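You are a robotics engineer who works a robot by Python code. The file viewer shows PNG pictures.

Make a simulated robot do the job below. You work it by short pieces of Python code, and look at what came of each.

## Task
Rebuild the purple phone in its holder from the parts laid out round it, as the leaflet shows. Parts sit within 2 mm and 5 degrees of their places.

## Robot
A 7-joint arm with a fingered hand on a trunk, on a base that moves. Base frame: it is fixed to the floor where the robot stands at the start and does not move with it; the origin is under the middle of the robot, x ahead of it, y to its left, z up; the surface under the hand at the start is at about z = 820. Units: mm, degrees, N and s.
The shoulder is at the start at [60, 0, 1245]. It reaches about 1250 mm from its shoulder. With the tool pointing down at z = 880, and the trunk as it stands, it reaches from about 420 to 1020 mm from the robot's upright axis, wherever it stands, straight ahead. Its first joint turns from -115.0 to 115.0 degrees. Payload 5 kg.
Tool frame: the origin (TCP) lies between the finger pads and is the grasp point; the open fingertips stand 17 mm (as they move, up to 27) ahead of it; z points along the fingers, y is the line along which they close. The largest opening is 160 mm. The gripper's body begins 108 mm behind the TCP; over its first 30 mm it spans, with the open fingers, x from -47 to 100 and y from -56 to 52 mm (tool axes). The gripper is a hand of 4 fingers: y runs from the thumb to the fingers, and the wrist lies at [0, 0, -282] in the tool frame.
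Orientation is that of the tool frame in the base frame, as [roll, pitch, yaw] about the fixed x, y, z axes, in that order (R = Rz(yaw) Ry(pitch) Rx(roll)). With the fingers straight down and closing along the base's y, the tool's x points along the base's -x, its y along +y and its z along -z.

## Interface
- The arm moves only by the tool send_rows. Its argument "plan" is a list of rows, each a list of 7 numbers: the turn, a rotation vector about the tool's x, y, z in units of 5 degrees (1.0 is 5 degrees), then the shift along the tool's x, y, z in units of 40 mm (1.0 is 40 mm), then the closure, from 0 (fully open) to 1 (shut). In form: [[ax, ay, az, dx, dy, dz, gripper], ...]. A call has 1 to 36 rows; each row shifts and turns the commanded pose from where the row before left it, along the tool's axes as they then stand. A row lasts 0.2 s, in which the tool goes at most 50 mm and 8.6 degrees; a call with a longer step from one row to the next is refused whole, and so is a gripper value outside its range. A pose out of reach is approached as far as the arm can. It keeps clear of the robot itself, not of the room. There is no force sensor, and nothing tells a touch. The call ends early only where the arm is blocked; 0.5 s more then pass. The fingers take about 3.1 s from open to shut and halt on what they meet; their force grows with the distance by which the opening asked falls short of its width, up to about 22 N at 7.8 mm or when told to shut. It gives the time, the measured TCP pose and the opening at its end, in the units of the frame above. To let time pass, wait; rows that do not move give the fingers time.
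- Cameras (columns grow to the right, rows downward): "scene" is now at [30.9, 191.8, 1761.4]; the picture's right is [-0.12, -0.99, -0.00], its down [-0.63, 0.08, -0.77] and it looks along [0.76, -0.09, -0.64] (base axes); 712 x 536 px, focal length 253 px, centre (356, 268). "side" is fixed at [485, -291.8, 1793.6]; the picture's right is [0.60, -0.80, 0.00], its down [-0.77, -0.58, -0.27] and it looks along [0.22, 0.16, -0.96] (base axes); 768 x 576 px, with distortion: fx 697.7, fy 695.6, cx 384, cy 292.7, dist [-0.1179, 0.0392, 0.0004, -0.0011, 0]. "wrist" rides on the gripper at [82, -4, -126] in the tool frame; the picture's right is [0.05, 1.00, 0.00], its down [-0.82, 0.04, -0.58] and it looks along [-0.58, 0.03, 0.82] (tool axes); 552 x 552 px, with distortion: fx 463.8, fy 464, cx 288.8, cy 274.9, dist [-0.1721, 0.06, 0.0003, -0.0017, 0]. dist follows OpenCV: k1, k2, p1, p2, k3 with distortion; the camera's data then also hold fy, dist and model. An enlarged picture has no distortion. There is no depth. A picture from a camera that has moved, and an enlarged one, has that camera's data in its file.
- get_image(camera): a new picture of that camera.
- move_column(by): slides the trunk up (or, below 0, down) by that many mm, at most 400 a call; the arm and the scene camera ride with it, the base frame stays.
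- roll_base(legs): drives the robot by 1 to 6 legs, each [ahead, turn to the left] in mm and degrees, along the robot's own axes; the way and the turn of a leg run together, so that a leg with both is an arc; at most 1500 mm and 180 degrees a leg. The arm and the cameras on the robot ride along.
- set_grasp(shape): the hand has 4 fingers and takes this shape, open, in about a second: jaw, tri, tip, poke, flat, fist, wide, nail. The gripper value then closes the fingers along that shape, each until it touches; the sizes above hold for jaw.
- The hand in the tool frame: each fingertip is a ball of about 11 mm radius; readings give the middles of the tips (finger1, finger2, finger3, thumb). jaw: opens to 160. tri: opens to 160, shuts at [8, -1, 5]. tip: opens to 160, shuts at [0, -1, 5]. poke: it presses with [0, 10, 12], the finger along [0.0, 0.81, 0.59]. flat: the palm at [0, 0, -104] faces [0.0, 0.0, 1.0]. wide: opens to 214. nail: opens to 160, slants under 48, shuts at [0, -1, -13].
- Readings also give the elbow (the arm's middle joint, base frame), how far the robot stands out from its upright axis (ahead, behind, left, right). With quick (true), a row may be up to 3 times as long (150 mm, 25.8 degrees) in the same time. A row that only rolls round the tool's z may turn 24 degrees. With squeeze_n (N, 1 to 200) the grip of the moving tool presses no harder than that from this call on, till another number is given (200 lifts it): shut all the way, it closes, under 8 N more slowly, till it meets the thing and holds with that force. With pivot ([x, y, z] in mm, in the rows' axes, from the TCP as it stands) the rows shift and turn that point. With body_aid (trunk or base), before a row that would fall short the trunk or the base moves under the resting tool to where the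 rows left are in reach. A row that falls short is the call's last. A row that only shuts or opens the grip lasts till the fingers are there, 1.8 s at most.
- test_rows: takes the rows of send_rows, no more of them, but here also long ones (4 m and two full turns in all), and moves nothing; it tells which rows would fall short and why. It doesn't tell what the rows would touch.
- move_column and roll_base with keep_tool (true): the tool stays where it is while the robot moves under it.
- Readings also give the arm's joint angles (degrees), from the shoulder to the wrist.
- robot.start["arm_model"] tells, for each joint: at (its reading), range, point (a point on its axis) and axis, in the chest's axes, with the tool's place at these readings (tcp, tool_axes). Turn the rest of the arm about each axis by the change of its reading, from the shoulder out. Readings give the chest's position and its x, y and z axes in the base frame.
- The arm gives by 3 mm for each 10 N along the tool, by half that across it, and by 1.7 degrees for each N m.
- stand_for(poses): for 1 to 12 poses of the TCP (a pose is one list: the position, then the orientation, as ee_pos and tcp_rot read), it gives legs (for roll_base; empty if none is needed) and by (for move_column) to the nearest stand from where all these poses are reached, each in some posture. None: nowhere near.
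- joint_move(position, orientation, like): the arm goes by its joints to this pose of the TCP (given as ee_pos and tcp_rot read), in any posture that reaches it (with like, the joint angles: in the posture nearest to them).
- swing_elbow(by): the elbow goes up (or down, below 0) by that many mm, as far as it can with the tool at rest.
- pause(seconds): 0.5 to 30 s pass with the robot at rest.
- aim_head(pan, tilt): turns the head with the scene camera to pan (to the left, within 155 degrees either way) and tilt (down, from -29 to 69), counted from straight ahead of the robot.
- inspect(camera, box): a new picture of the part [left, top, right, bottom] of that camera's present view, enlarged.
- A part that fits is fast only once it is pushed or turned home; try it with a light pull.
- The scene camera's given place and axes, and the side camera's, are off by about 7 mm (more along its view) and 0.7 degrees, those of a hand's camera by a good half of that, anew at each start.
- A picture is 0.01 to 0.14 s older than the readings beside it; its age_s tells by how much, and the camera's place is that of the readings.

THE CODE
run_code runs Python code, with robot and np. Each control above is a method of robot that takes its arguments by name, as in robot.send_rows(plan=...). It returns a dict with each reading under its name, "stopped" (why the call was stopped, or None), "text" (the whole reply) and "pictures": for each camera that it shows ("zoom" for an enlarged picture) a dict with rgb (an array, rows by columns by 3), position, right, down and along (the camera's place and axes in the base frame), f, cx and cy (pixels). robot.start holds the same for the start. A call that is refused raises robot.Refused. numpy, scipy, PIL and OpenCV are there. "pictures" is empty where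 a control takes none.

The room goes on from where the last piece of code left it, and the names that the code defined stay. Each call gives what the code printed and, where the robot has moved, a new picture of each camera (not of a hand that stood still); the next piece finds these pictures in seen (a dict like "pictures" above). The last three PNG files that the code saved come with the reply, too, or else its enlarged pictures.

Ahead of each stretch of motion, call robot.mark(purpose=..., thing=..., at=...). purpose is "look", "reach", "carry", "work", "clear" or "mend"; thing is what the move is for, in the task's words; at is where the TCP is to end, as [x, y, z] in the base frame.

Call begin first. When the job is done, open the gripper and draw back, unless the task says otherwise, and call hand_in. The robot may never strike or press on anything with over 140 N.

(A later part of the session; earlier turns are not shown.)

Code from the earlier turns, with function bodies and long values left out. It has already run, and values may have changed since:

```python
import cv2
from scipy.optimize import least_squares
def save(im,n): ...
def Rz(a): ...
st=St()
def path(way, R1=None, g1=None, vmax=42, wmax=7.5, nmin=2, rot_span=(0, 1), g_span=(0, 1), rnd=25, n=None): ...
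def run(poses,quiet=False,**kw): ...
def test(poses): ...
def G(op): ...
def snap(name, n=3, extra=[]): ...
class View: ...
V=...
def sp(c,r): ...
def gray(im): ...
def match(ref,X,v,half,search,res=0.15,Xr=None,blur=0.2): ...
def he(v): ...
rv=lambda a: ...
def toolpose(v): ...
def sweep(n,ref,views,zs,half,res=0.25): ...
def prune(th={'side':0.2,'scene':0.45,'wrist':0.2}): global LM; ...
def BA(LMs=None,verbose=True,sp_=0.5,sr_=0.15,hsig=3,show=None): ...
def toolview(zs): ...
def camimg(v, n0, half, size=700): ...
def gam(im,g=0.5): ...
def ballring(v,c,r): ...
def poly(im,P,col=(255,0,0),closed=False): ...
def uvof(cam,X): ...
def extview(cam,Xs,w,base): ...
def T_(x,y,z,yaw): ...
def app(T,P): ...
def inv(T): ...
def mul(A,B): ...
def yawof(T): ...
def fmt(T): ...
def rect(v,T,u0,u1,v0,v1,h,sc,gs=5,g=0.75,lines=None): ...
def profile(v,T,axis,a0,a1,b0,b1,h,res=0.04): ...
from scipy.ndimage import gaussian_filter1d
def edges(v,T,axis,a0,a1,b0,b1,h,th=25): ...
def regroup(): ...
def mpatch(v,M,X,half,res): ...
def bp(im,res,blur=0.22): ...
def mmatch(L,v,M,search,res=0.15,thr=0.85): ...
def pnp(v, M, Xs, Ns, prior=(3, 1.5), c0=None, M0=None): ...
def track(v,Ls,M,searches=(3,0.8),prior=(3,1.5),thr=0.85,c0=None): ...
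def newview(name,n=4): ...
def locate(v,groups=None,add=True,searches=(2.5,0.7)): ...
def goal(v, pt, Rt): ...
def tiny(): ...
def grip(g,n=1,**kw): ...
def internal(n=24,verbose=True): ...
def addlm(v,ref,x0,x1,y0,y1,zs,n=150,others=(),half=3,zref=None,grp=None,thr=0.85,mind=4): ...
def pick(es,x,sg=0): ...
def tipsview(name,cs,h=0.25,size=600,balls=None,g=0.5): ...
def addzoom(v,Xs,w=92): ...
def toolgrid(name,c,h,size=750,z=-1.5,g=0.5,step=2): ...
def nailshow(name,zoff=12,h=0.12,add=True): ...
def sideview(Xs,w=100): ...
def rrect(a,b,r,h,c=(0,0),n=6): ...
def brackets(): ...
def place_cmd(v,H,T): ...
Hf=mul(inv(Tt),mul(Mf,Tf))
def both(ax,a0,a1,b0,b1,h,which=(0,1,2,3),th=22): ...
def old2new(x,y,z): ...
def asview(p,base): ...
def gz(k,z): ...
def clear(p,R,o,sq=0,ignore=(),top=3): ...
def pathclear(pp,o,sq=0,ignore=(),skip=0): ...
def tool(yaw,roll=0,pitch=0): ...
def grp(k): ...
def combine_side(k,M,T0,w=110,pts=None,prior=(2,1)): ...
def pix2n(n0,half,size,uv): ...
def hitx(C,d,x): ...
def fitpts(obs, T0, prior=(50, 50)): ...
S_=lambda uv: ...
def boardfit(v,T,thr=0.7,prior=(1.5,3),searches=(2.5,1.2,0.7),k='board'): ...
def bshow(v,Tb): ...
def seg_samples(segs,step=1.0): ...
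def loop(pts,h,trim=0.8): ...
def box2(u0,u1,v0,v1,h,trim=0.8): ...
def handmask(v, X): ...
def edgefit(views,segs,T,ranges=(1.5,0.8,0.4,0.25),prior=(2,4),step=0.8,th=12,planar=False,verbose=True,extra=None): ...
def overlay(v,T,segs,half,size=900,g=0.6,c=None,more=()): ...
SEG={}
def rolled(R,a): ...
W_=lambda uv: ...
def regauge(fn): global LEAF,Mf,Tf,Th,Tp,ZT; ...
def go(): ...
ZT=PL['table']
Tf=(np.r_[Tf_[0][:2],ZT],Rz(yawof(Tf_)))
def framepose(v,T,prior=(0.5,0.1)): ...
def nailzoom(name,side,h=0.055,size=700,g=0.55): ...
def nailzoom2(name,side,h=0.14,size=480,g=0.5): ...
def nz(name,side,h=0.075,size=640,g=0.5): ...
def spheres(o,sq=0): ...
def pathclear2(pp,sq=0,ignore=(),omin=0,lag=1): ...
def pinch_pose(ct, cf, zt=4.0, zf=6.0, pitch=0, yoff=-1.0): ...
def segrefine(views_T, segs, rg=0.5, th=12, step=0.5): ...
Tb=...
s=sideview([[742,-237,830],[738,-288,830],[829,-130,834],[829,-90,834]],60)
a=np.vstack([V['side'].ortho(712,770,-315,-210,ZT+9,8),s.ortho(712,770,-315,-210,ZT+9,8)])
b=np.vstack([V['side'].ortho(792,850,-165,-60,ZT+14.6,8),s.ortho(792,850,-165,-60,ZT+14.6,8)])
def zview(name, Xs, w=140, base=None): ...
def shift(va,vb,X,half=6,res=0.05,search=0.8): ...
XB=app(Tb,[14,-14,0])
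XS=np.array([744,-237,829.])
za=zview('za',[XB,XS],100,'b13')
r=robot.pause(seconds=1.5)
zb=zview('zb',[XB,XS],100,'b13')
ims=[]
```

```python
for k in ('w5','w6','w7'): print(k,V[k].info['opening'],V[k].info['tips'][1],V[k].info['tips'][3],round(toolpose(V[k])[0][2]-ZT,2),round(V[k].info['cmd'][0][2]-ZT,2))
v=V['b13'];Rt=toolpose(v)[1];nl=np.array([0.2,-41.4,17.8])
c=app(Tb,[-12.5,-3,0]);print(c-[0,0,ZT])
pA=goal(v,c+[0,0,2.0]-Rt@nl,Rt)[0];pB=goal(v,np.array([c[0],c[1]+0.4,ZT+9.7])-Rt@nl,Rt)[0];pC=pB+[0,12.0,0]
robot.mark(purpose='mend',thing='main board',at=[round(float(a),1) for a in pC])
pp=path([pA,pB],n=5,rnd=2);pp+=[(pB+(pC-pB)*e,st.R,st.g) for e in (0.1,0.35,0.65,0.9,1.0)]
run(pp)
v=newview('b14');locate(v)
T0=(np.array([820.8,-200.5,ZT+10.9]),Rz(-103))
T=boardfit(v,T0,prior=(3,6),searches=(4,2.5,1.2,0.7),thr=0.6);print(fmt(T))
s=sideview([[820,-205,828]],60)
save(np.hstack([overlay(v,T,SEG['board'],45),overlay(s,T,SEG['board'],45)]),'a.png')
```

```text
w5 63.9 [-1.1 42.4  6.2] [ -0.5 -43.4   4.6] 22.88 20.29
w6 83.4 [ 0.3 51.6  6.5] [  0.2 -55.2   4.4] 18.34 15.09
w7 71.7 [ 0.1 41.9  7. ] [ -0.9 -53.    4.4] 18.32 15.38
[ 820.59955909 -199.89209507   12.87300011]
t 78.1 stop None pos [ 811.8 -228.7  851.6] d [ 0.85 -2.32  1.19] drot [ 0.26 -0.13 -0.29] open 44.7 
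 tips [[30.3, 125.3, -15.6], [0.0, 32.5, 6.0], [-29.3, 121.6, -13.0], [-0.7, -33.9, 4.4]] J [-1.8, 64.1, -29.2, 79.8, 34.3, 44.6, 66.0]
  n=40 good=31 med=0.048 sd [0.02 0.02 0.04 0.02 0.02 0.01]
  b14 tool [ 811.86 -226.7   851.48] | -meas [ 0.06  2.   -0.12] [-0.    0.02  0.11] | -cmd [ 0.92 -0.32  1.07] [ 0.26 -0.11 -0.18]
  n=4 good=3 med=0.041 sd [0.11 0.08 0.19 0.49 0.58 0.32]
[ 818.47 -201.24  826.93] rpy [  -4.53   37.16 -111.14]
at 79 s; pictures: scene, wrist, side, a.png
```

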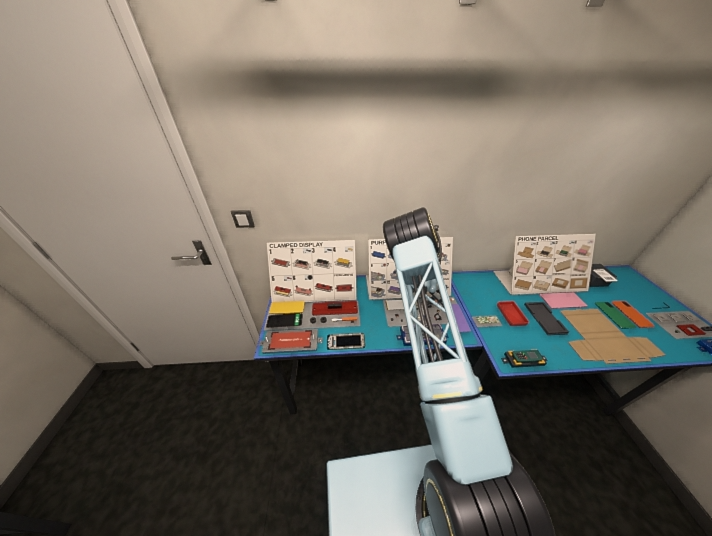

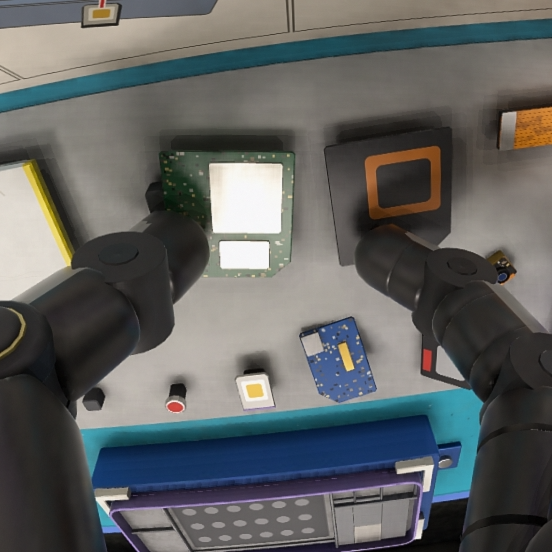

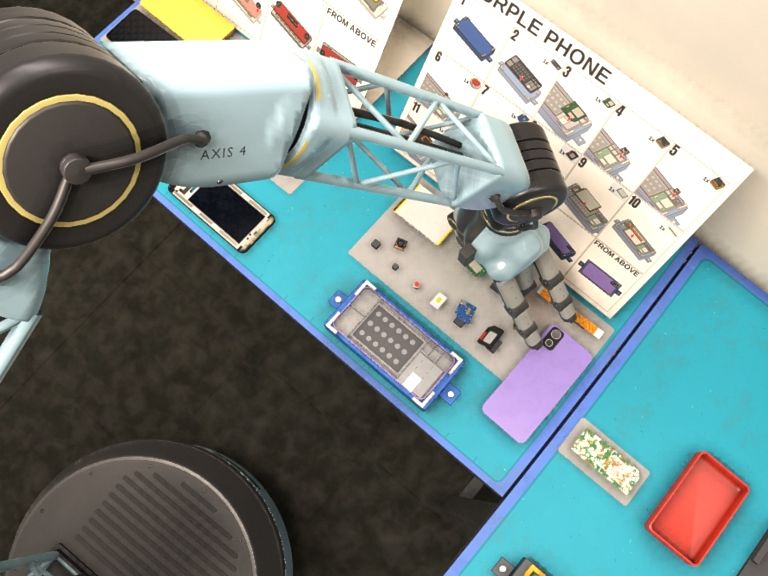

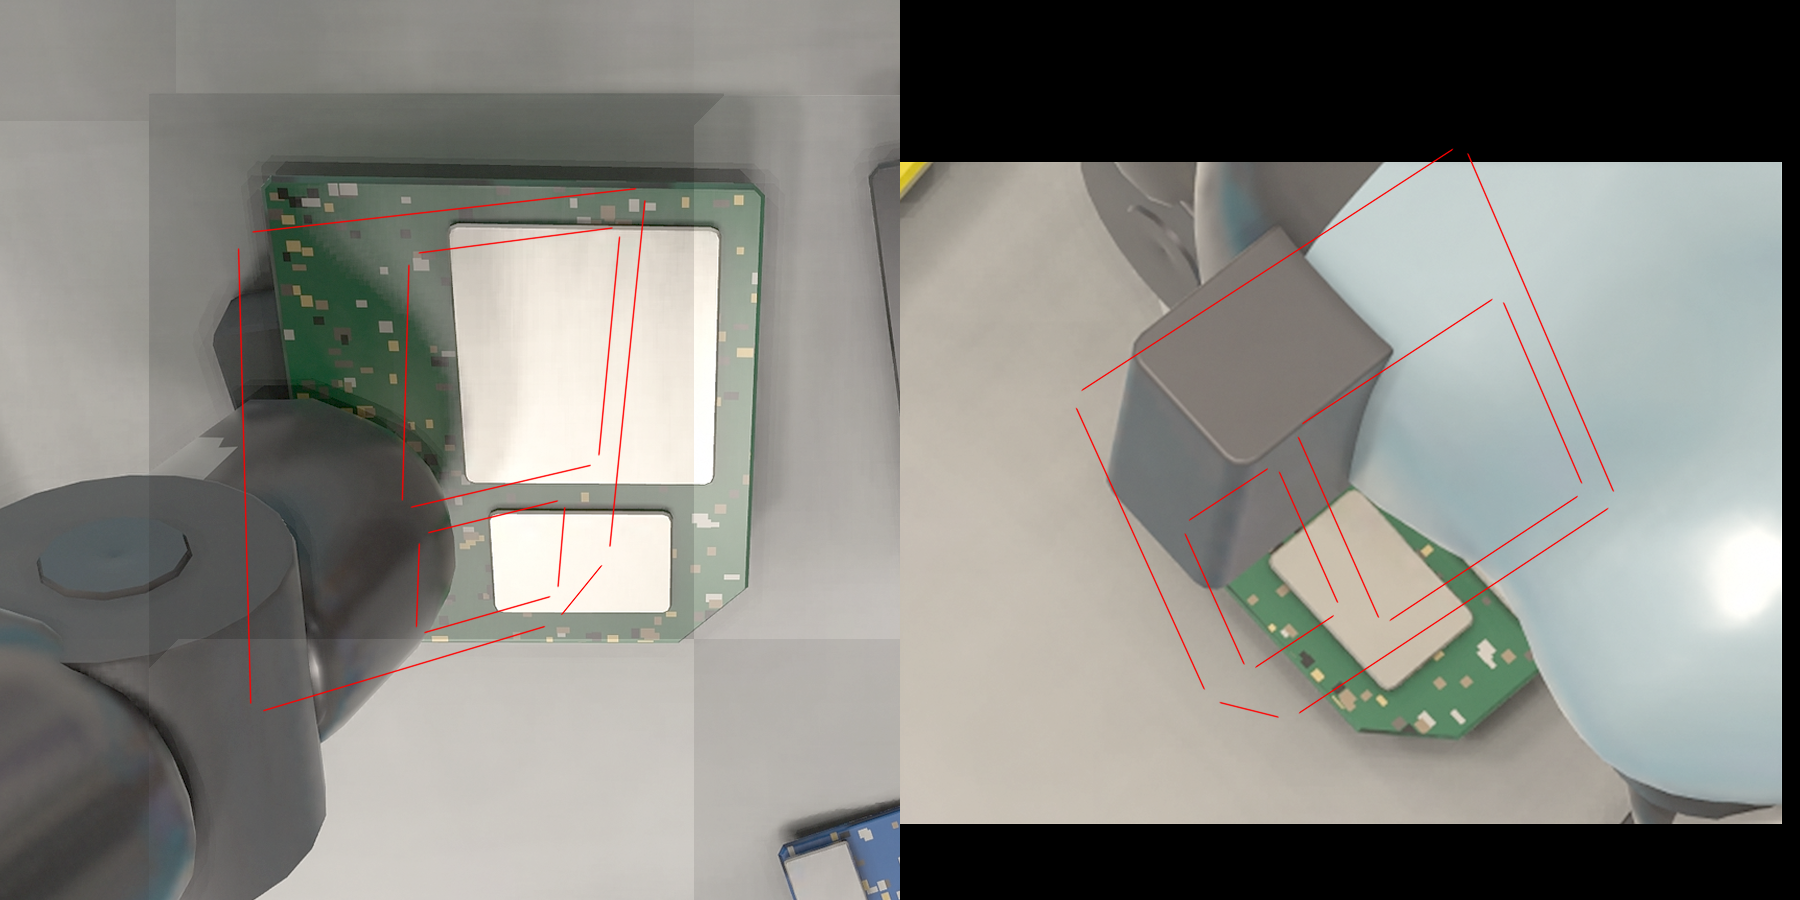

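```python
v=V['b14']
T0=(np.array([820.8,-211,ZT+10.9]),Rz(-103))
T=boardfit(v,T0,prior=(1.5,1),searches=(3,1.2,0.7),thr=0.6);print(fmt(T))
T=edgefit([v,s],SEG['board'],T,ranges=(0.8,0.4,0.25));print(fmt(T));Tb=T
Tt=toolpose(v)
def fitball(v,c,r,arc,sd_=0.04):
    # refine a fingertip's centre (x held at 0) from the silhouette on the given arc (degrees in the picture, 0 = right, 90 = down)
    tv=toolview(v.zs);c=np.array(c,float);c[0]=0
    for rg in (2.0,0.8):
        d=c-tv.C;D=np.linalg.norm(d);d/=D;a=tv.R[:,0]-d*(d@tv.R[:,0]);a/=np.linalg.norm(a);b=np.cross(d,a)
        t=np.radians(np.linspace(*arc,60));N=a*np.cos(t)[:,None]+b*np.sin(t)[:,None];o=np.arange(-rg,rg,0.04)
        im,ok=tv.sample(c+N[:,None]*(r+o)[None,:,None]);g=np.linalg.norm(gaussian_filter1d(np.log(im.astype(float)+12),1.5,axis=1,order=1),axis=2)
        X=c+N*(r+o[g.argmax(1)])[:,None];U=X-tv.C;U/=np.linalg.norm(U,axis=1)[:,None];c0=c.copy()
        f=lambda x:np.r_[(np.linalg.norm(np.cross(np.r_[0,x]-tv.C,U),axis=1)-r*0.988)/0.12,(x-c0[1:])/1.5]
        so=least_squares(f,c[1:],loss='cauchy');c=np.r_[0,so.x]
    return c
def balls(v,show=None):
    tp=np.array(v.info['tips'],float);ct=fitball(v,tp[3],13,(-50,60));cf=fitball(v,tp[1],11,(120,230))
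    print('  thumb',np.round(ct,2),'read',tp[3],'finger',np.round(cf,2),'read',tp[1])
    if show: save(tipsview(v.name,[ct,cf],h=0.13,size=600,balls=[cf,cf,cf,ct]),show)
    return ct,cf
ct,cf=balls(v,'b.png')
print('thumb in board',np.round(app(inv(Tb),app(Tt,ct)),2),'finger height',app(Tt,cf)[2]-ZT)
save(np.hstack([overlay(v,T,SEG['board'],40),overlay(s,T,SEG['board'],40)]),'a.png')
```

```text
n=34 good=30 med=0.061 sd [0.05 0.02 0.09 0.15 0.14 0.06]
[ 820.75 -209.7   831.23] rpy [  -0.02   -0.37 -102.68]
  edgefit n [310, 130] inl [246, 64] sd [0.02 0.01 0.03 0.15 0.07 0.05]
[ 820.75 -209.74  831.2 ] rpy [  -0.08    0.4  -102.87]
  thumb [  0.   -33.78   4.65] read [ -0.7 -33.9   4.4] finger [ 0.   33.75  6.57] read [ 0.  32.5  6. ]
thumb in board [-15.12  -4.41  13.99] finger height 26.158515601155727
at 79 s; pictures: b.png, a.png
```

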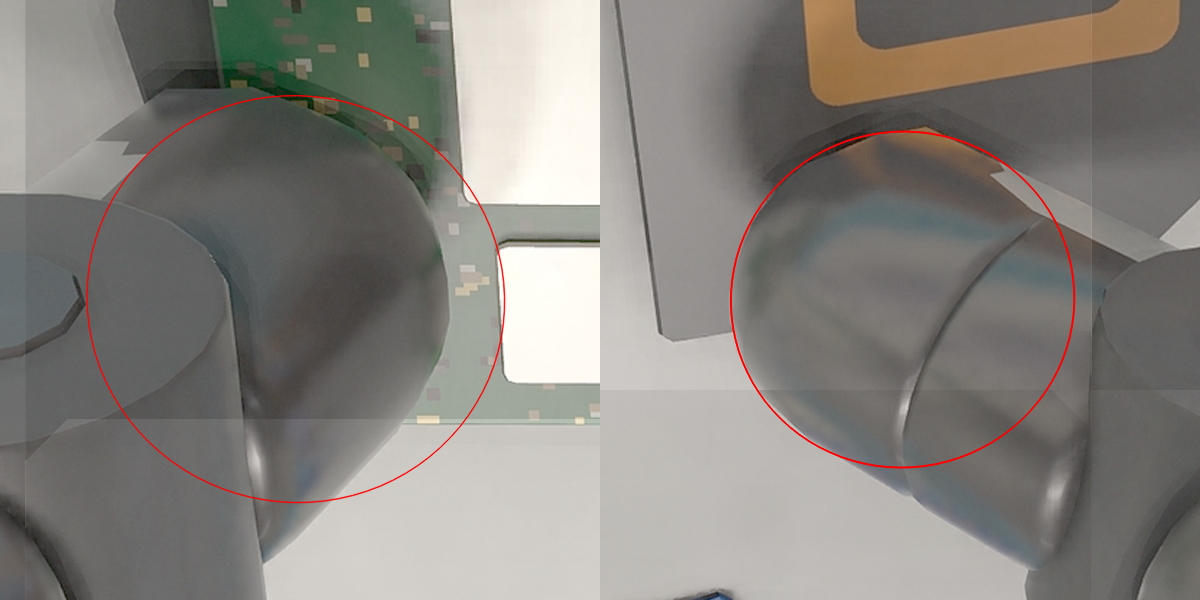

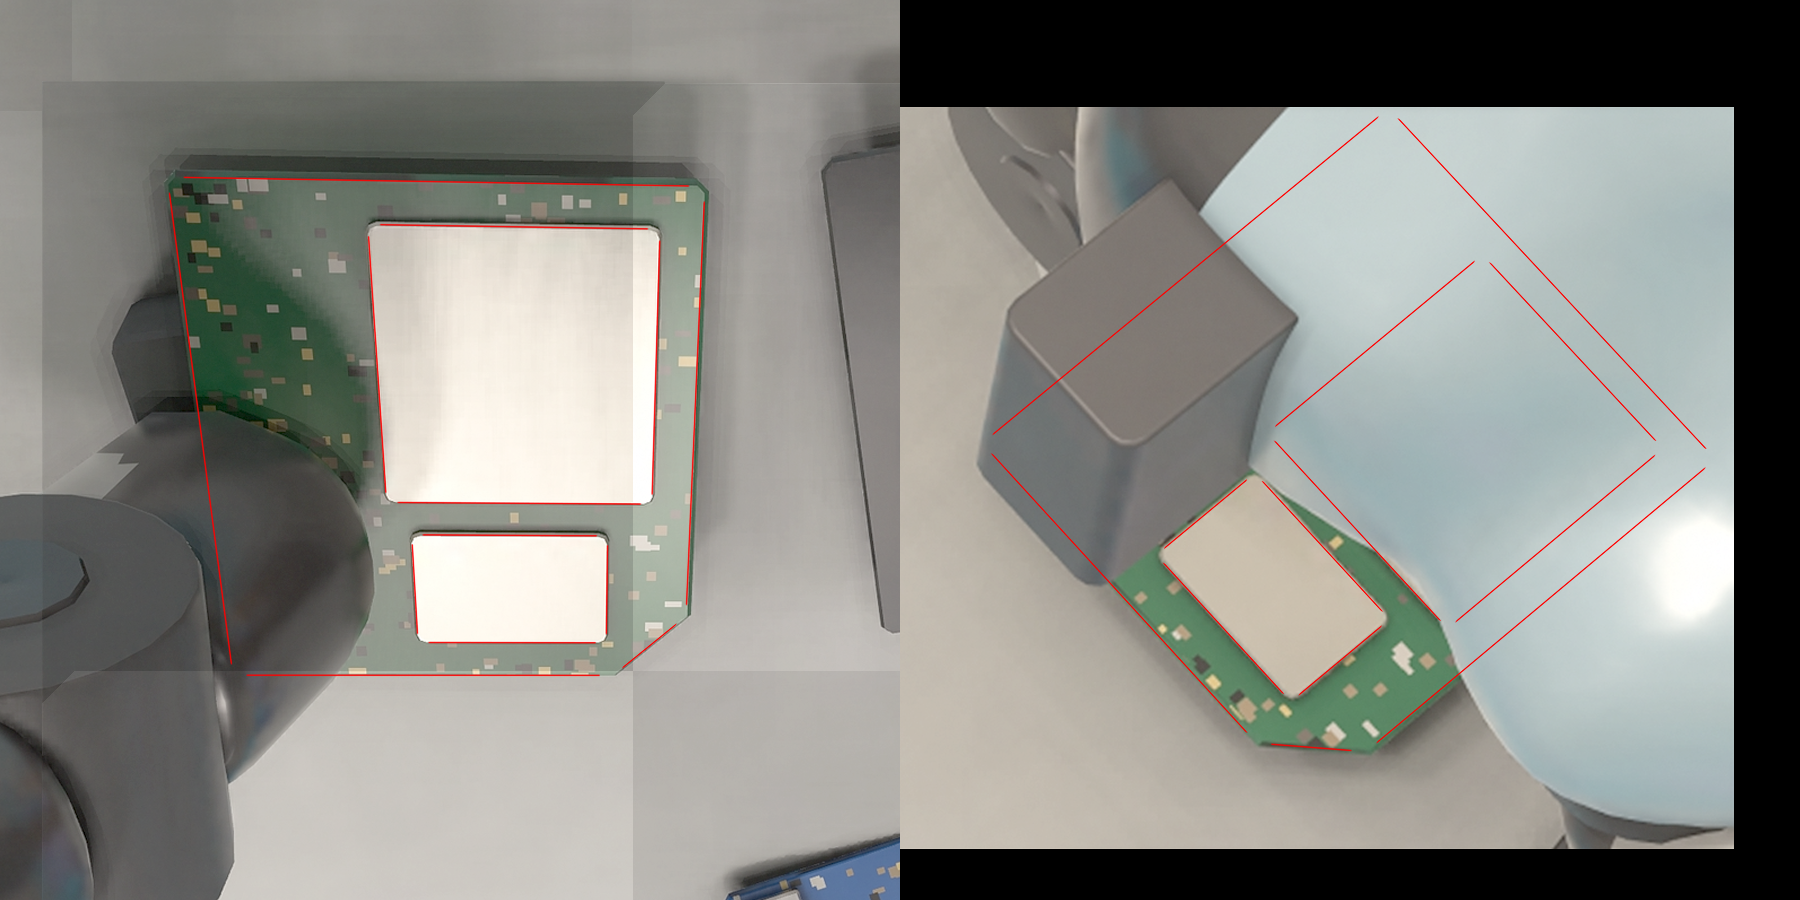

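```python
def fitball(v,c,r,arc):
    tv=toolview(v.zs);c=np.array(c,float);c[0]=0
    # coarse search first, since the readings may lag the fingers
    def ring(c,o):
        d=c-tv.C;d/=np.linalg.norm(d);a=tv.R[:,0]-d*(d@tv.R[:,0]);a/=np.linalg.norm(a);b=np.cross(d,a)
        t=np.radians(np.linspace(*arc,60));N=a*np.cos(t)[:,None]+b*np.sin(t)[:,None]
        im,ok=tv.sample(c+N[:,None]*(r+o)[None,:,None]);return N,np.linalg.norm(gaussian_filter1d(np.log(im.astype(float)+12),1.5,axis=1,order=1),axis=2)
    sc=[]
    for dy in np.arange(-5,5.01,0.25):
        N,g=ring(c+[0,dy,0],np.arange(-0.9,0.7,0.08));sc.append((np.percentile(g.max(1),25),dy))
    c[1]+=max(sc)[1]
    for rg in (1.0,0.6):
        o=np.arange(-rg,rg,0.04);N,g=ring(c,o)
        X=c+N*(r+o[g.argmax(1)])[:,None];U=X-tv.C;U/=np.linalg.norm(U,axis=1)[:,None];c0=c.copy()
        f=lambda x:np.r_[(np.linalg.norm(np.cross(np.r_[0,x]-tv.C,U),axis=1)-r*0.988)/0.12,(x-c0[1:])/1.0]
        so=least_squares(f,c[1:],loss='cauchy');c=np.r_[0,so.x]
    return c
ct,cf=balls(V['b14']);print('before: thumb in board',np.round(app(inv(Tb),app(toolpose(V['b14']),ct)),2))
p0=st.p.copy()
robot.mark(purpose='mend',thing='main board',at=[811.9,-223.2,851.3])
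run([(p0+np.array([0,3.5,0.2])*e,st.R,st.g) for e in (0.3,0.75,1.0)])
v=newview('b15');locate(v);s=sideview([[820,-205,828]],60)
T=boardfit(v,(Tb[0]+[0,1.7,0],Tb[1]),prior=(1.5,1),searches=(3,1.2,0.7),thr=0.6);T=edgefit([v,s],SEG['board'],T,ranges=(0.8,0.4,0.25));print(fmt(T));Tb=T
ct,cf=balls(v,'b.png');print('thumb in board',np.round(app(inv(Tb),app(toolpose(v),ct)),2))
save(overlay(v,T,SEG['board'],40),'a.png')
```

```text
thumb [  0.   -37.25   4.66] read [ -0.7 -33.9   4.4] finger [ 0.   33.75  6.54] read [ 0.  32.5  6. ]
before: thumb in board [-18.57  -4.36  13.8 ]
t 79.5 stop None pos [ 812.1 -222.9  850.1] d [ 1.15 -0.02 -0.51] drot [ 0.05 -0.18 -0.29] open 44.7 
 tips [[30.3, 125.3, -15.6], [0.0, 32.5, 6.0], [-29.3, 121.6, -13.0], [-0.7, -33.9, 4.4]] J [-2.2, 64.2, -29.2, 80.0, 34.4, 44.4, 66.3]
  n=37 good=27 med=0.049 sd [0.03 0.03 0.06 0.02 0.02 0.01]
  b15 tool [ 811.83 -223.19  850.53] | -meas [-0.27 -0.29  0.43] [0.1  0.04 0.08] | -cmd [ 0.88 -0.31 -0.08] [ 0.15 -0.15 -0.22]
  n=34 good=27 med=0.067 sd [0.05 0.02 0.1  0.16 0.13 0.06]
  edgefit n [328, 115] inl [271, 63] sd [0.01 0.01 0.03 0.16 0.07 0.05]
[ 820.75 -209.63  831.43] rpy [   0.13    0.04 -102.78]
  thumb [  0.   -34.79   3.68] read [ -0.7 -33.9   4.4] finger [ 0.   33.76  6.54] read [ 0.  32.5  6. ]
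thumb in board [-19.39  -5.07  13.78]
at 80 s; pictures: scene, wrist, side, b.png, a.png
```

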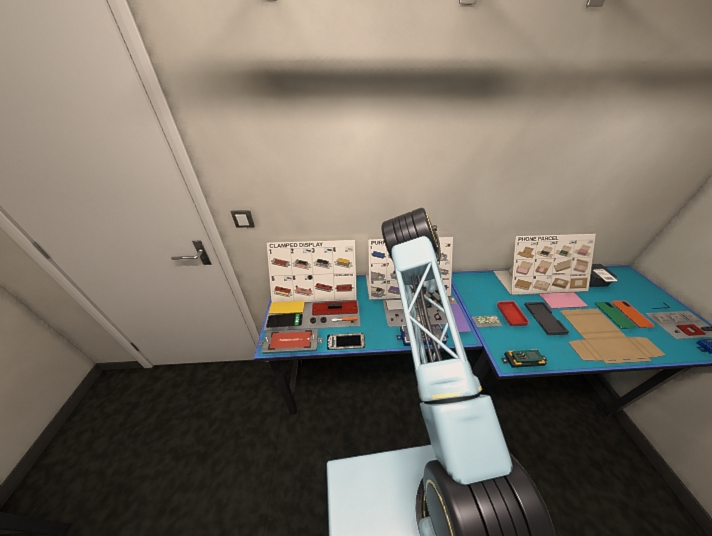

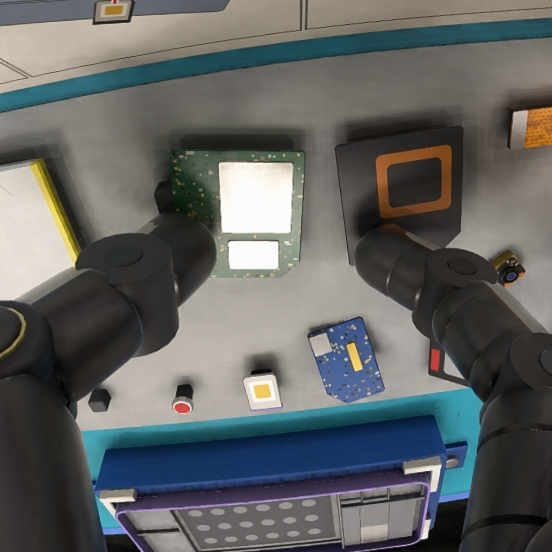

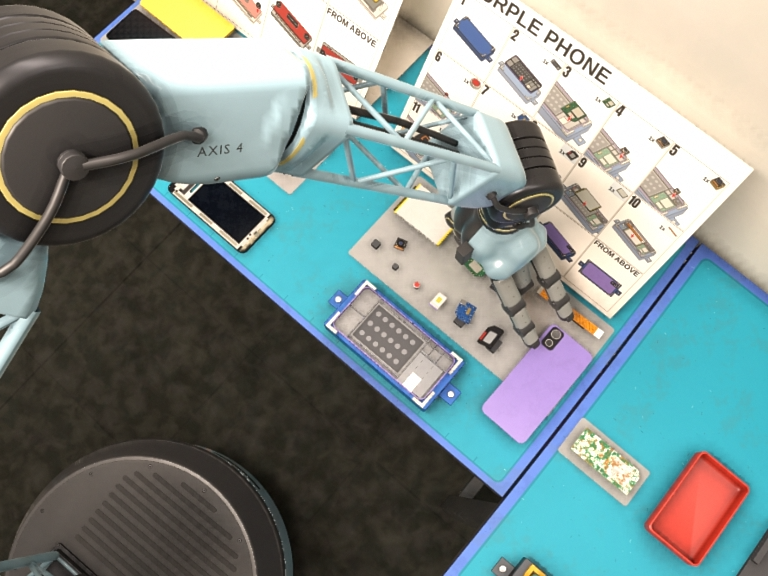

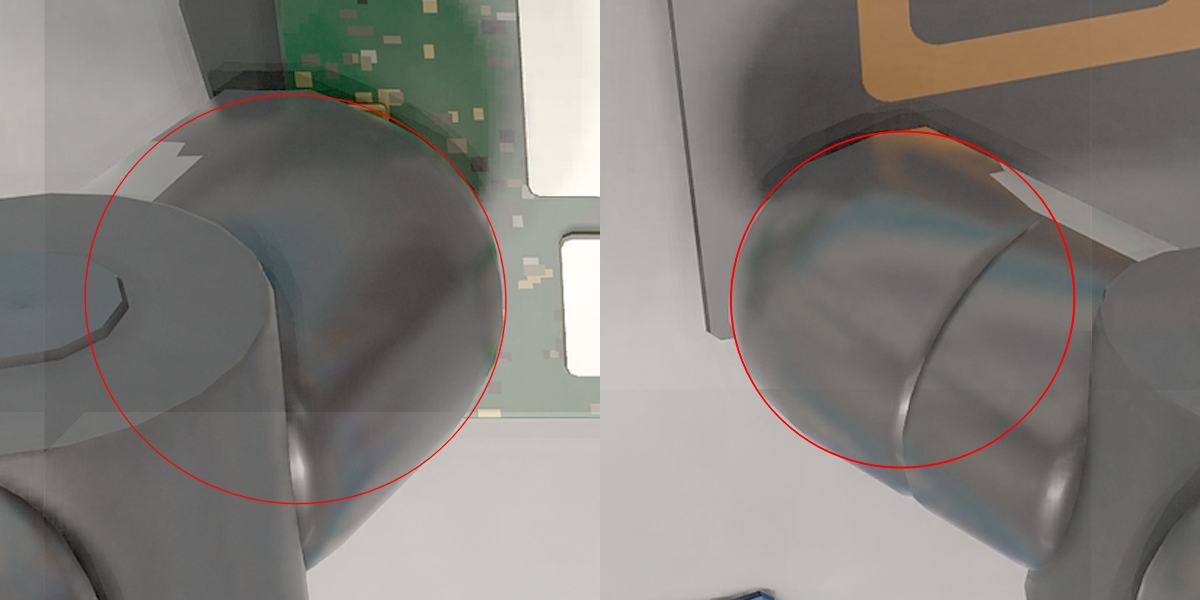

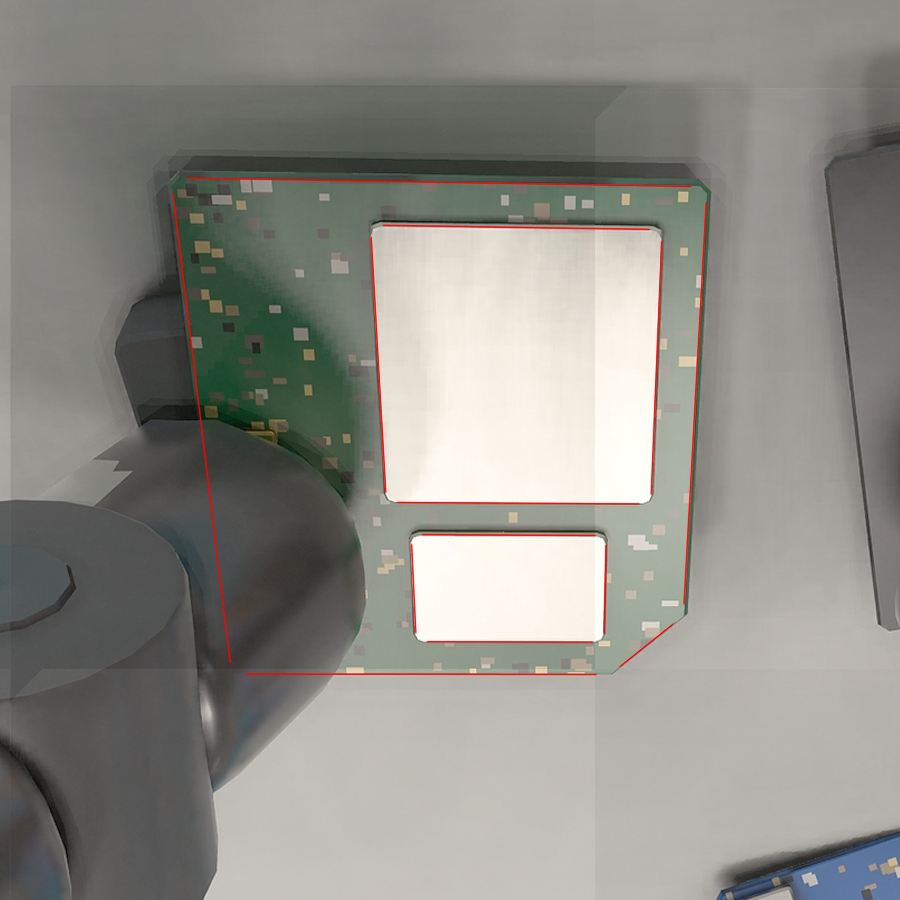

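```python
p0=st.p.copy()
robot.mark(purpose='mend',thing='main board',at=[811.9,-219.2,850.8])
run([(p0+np.array([0,4.0,0.1])*e,st.R,st.g) for e in (0.3,0.75,1.0)])
v=newview('b16');locate(v);s=sideview([[820,-205,828]],60)
T=boardfit(v,(Tb[0]+[0,1.7,0],Tb[1]),prior=(1.5,1),searches=(3,1.2,0.7),thr=0.6);T=edgefit([v,s],SEG['board'],T,ranges=(0.8,0.4,0.25));print(fmt(T));Tb=T
ct,cf=balls(v,'b.png');print('thumb in board',np.round(app(inv(Tb),app(toolpose(v),ct)),2))
save(overlay(v,T,SEG['board'],40),'a.png')
```

```text
t 80.4 stop None pos [ 811.  -219.   851.7] d [ 0.05 -0.12  0.99] drot [ 0.07 -0.09 -0.29] open 43.7 
 tips [[30.3, 125.3, -15.6], [0.0, 32.5, 6.0], [-29.3, 121.6, -13.0], [-0.7, -33.9, 4.4]] J [-2.5, 64.0, -29.2, 80.3, 34.4, 44.3, 66.5]
  n=36 good=29 med=0.048 sd [0.03 0.03 0.06 0.02 0.03 0.01]
  b16 tool [ 811.17 -219.69  850.88] | -meas [ 0.17 -0.69 -0.82] [0.02 0.04 0.05] | -cmd [ 0.23 -0.81  0.17] [ 0.09 -0.05 -0.24]
  n=36 good=27 med=0.061 sd [0.05 0.02 0.1  0.16 0.13 0.06]
  edgefit n [335, 112] inl [278, 60] sd [0.02 0.01 0.03 0.16 0.07 0.04]
[ 820.68 -209.51  831.34] rpy [   0.      0.32 -102.89]
  thumb [  0.   -34.52   4.21] read [ -0.7 -33.9   4.4] finger [ 0.   33.71  6.62] read [ 0.  32.5  6. ]
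thumb in board [-22.31  -6.47  13.53]
at 80 s; pictures: scene, wrist, side, b.png, a.png
```

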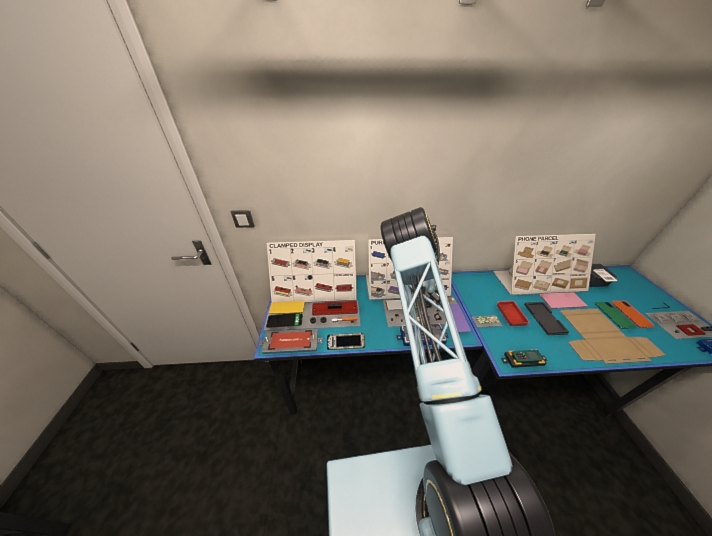

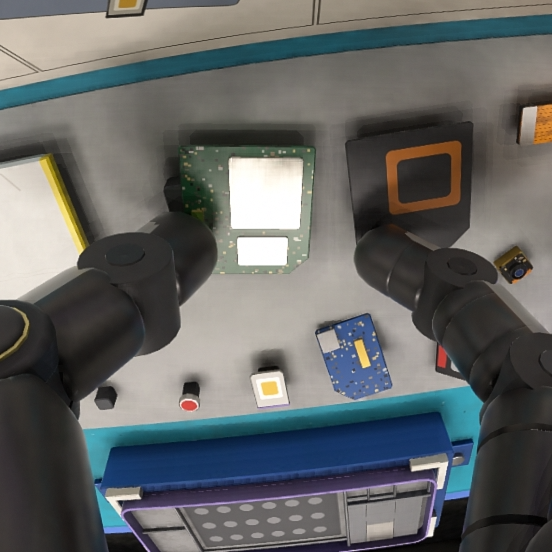

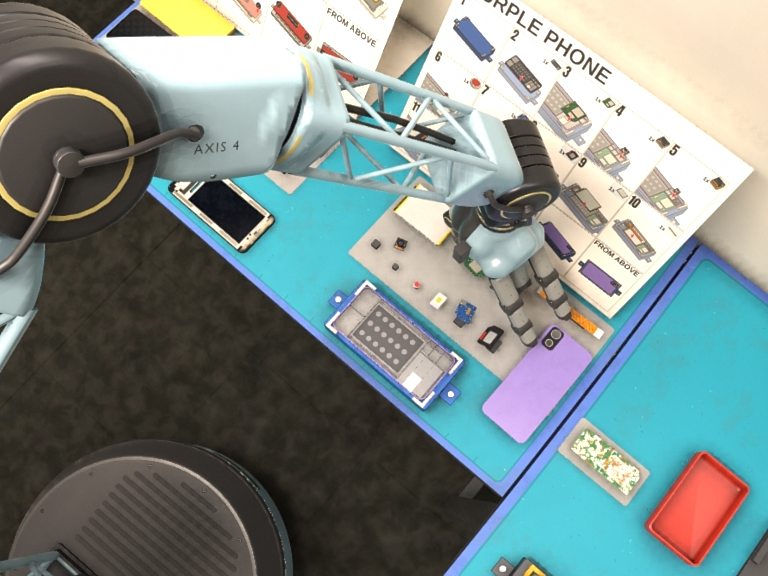

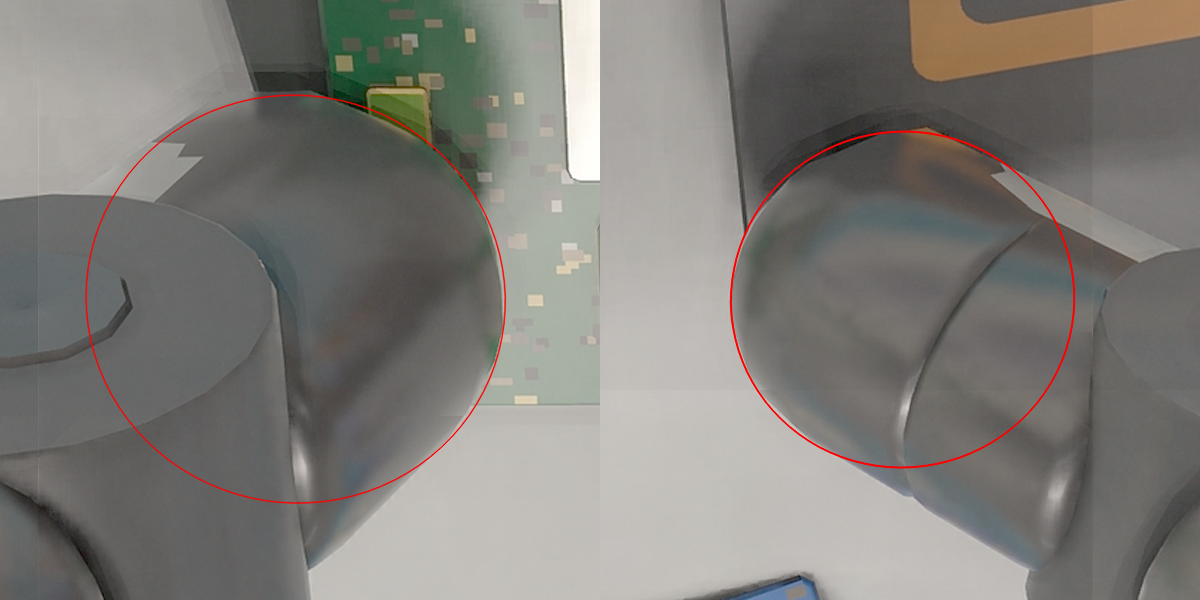

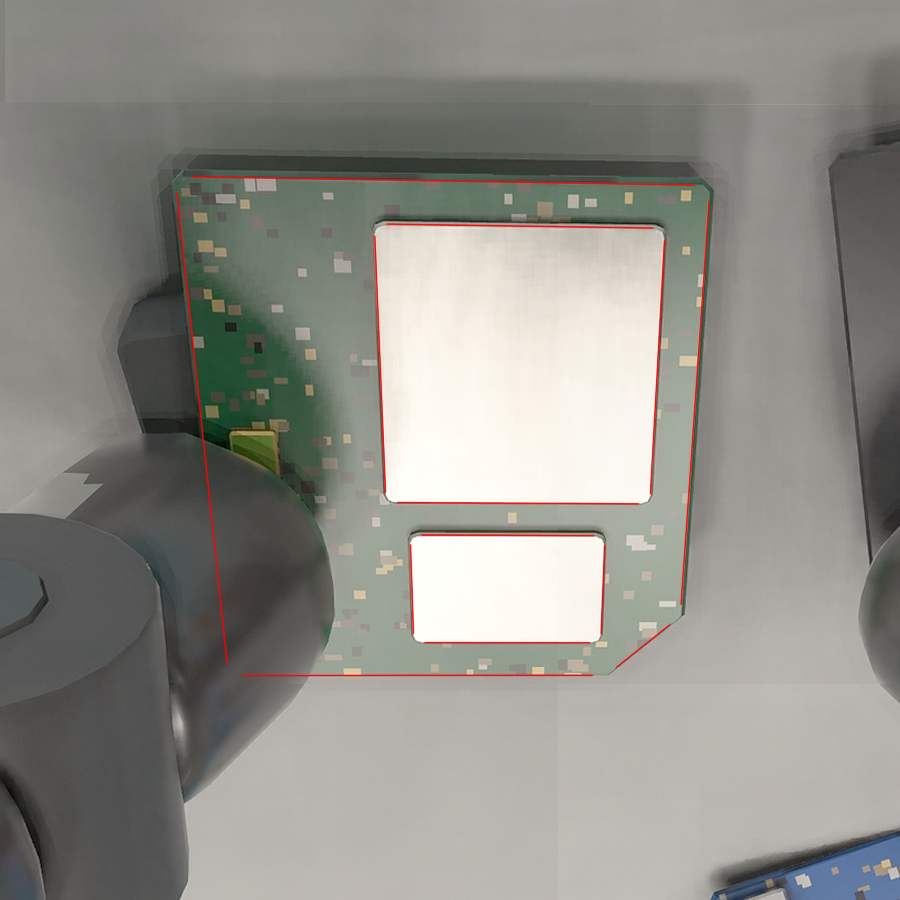

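```python
v=V['b16'];Tt=toolpose(v)
c=app(Tt,[0,-55,-40])
s=sideview([c,app(Tt,[0,-70,-70])],100)
im,f=camimg(s,s.nrm(c),0.06,1000);im=gam(im,0.5)
for nm,cc,r_ in spheres(45):
    if nm[0]=='t': poly(im,f(ballring(s,app(Tt,cc),r_)))
save(im,'a.png')
tv=toolview(v.zs);im,f=camimg(tv,np.array([-0.0,0.1]),0.72,1300);im=gam(im,0.5)
for nm,cc,r_ in spheres(45):
    if nm in('tm','tk','fm','fk'): poly(im,f(ballring(tv,np.array(cc,float),r_)))
save(im,'b.png')
print([(nm,np.round(cc,1),round(r_,1)) for nm,cc,r_ in spheres(45) if nm[0]=='t'])
```

```text
[('ttip', array([  0. , -35.5,   4. ]), 13.0), ('tk', array([  0. , -38.3,  -3.9]), 13.5), ('tk', array([  0. , -41.1, -11.8]), 13.9), ('tk', array([  0., -44., -20.]), 14.4), ('tm', array([  0., -57., -38.]), 15.7), ('tm', array([  0. , -69.9, -56. ]), 17.0)]
at 80 s; pictures: a.png, b.png
```

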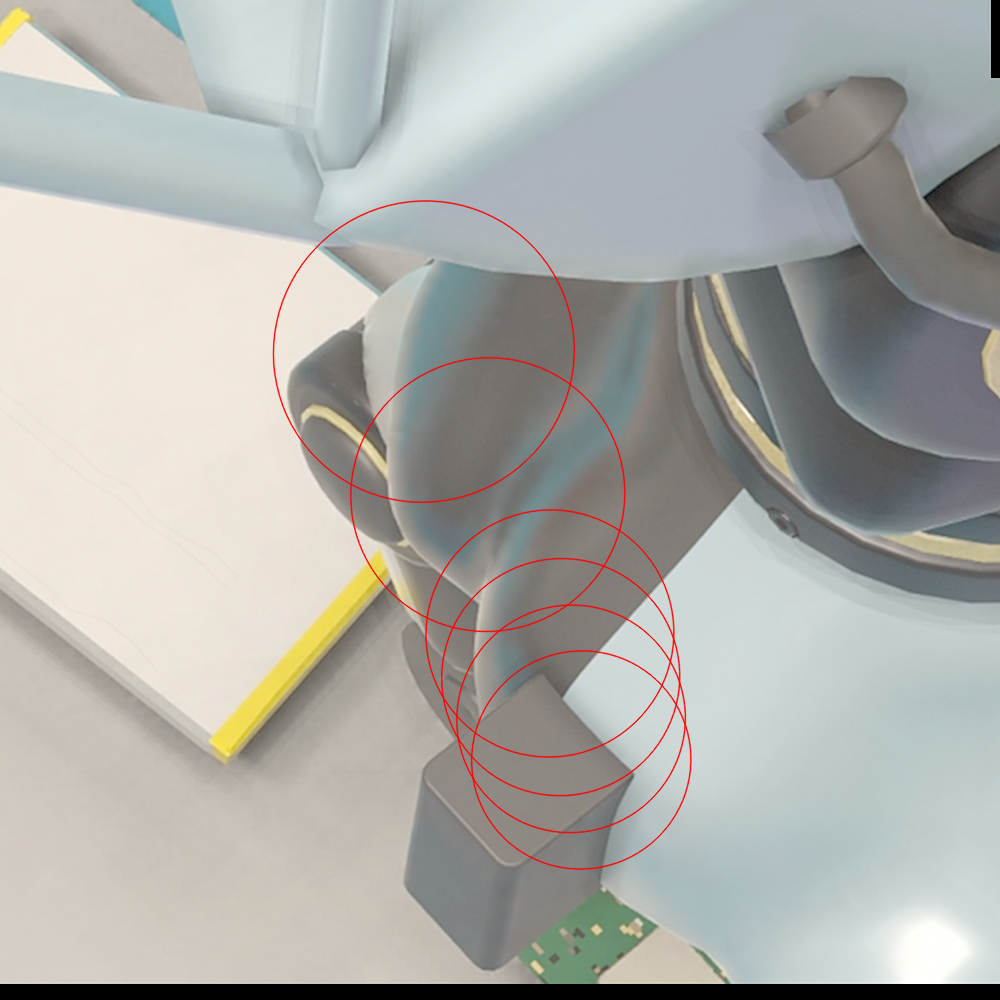

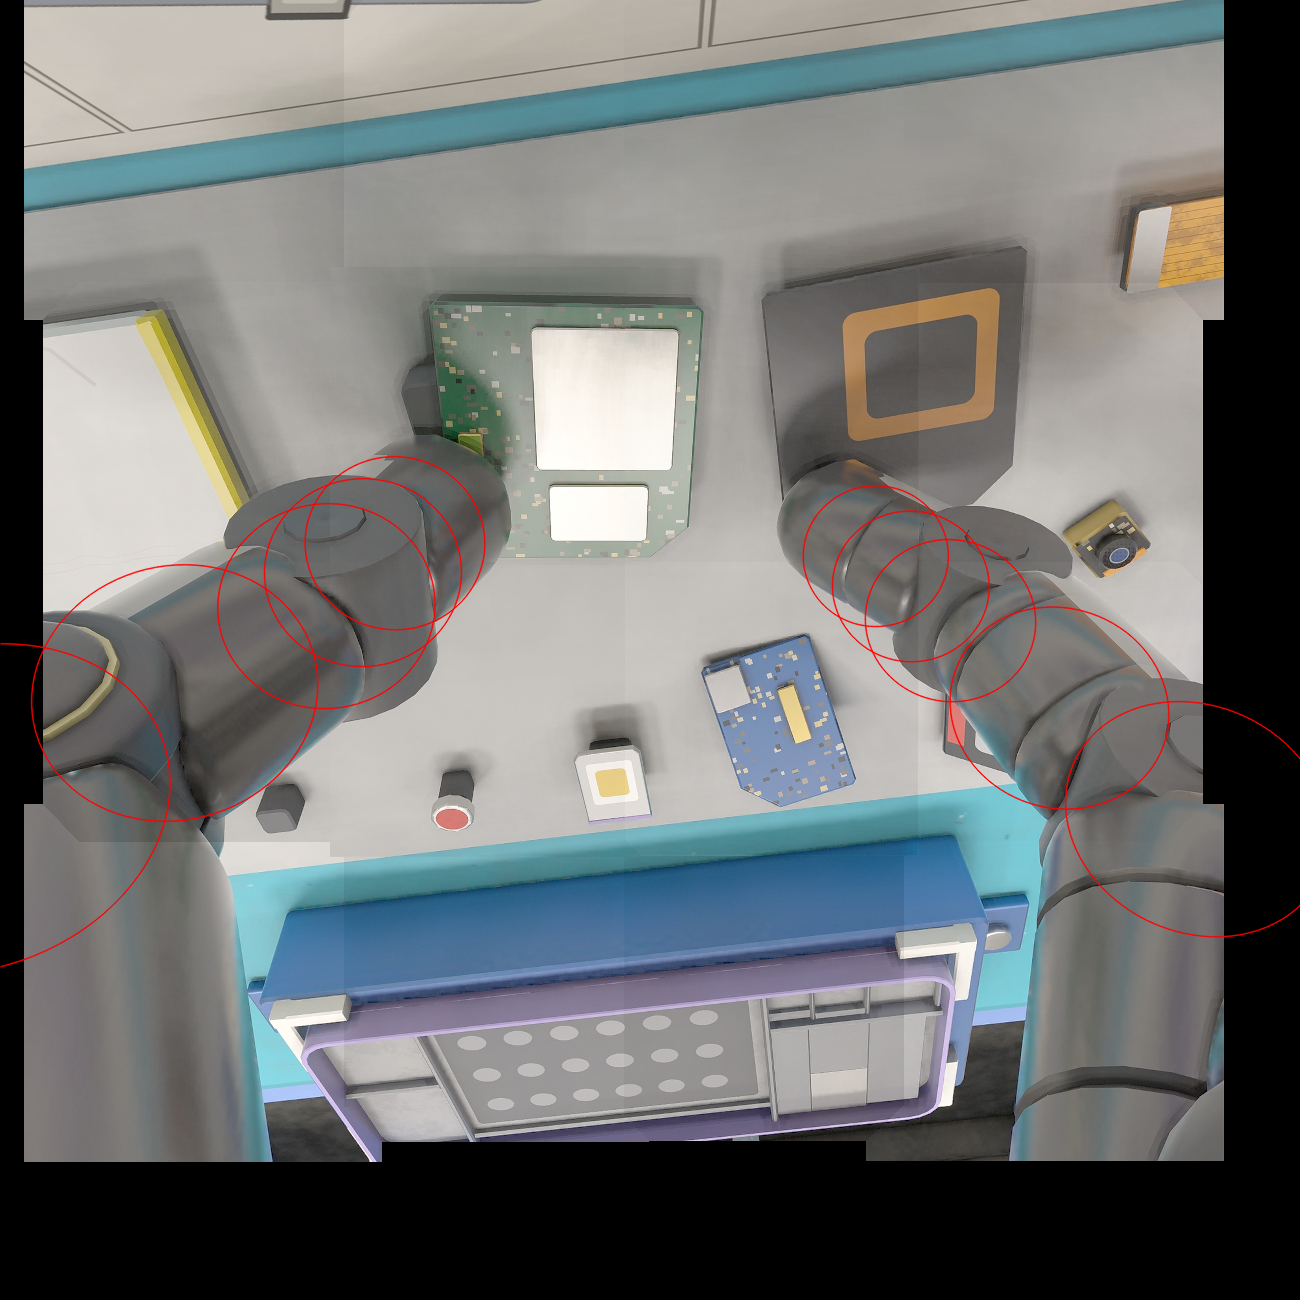

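```python
v=V['b16'];Tt=toolpose(v);c=app(Tt,[0,-55,-40])
def tri2(rays):
    A=0;b=0
    for C,d in rays:
        d=d/np.linalg.norm(d);M=np.eye(3)-np.outer(d,d);A=A+M;b=b+M@C
    X=np.linalg.solve(A,b);return X,[round(float(np.linalg.norm(np.cross(X-C,d/np.linalg.norm(d)))),2) for C,d in rays]
for nm,us,uw in (('mid',(367,477),(30,682)),('dist',(467,712),(324,521))):
    X,e=tri2([(s.C,s.ray(pix2n(s.nrm(c),0.06,1000,us))),(v.C,v.ray(pix2n(np.array([0,0.1]),0.72,1300,uw)))]);print(nm,np.round(app(inv(Tt),X),1),e)
tv=toolview(v.zs)
for nm,uw,x_ in (('fmid',(1213,740),12),('fdist',(997,545),12)):
    d=tv.ray(pix2n(np.array([0,0.1]),0.72,1300,uw));print(nm,np.round(tv.C+d*(x_-tv.C[0])/d[0],1))
tiny()
```

```text
mid [ -4.8 -74.  -32.9] [5.31, 5.31]
dist [ -4.6 -51.9   8.3] [1.94, 1.94]
fmid [ 12.   61.9 -51.8]
fdist [ 12.   49.7 -15.3]
at 80 s; pictures: t.png
```

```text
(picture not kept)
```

```python
for nm,uw in (('mid',(30,682)),('dist',(324,521))):
    d=tv.ray(pix2n(np.array([0,0.1]),0.72,1300,uw))
    for x_ in (13,15,17): print(nm,np.round(tv.C+d*(x_-tv.C[0])/d[0],1))
for nm,us in (('mid',(367,477)),('dist',(467,712))):
    Ti=inv(Tt);C=app(Ti,s.C);d=Ti[1]@s.ray(pix2n(s.nrm(c),0.06,1000,us))
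    for z_ in (-55,-50,-20): print('side',nm,np.round(C+d*(z_-C[2])/d[2],1))
im,f=camimg(s,s.nrm(c),0.06,1000);im=gam(im,0.5)
t=np.linspace(0,2*np.pi,50)[:,None]
for cc,r_ in (([15,-62,-52],14),([15,-44,-20],14)):
    poly(im,f(app(Tt,np.array(cc)+r_*np.hstack([0*t,np.cos(t),np.sin(t)]))))
save(im,'a.png')
```

```text
mid [ 13.  -64.2 -50.9]
mid [ 15.  -62.4 -52.9]
mid [ 17.  -60.6 -55. ]
dist [ 13.  -43.4 -18.1]
dist [ 15.  -42.2 -21.1]
dist [ 17.  -41.  -24.1]
side mid [-14.6 -62.6 -55. ]
side mid [-13. -64. -50.]
side mid [ -3.3 -72.6 -20. ]
side dist [-24.8 -33.9 -55. ]
side dist [-23.2 -35.1 -50. ]
side dist [-13.8 -42.7 -20. ]
at 80 s; pictures: a.png
```

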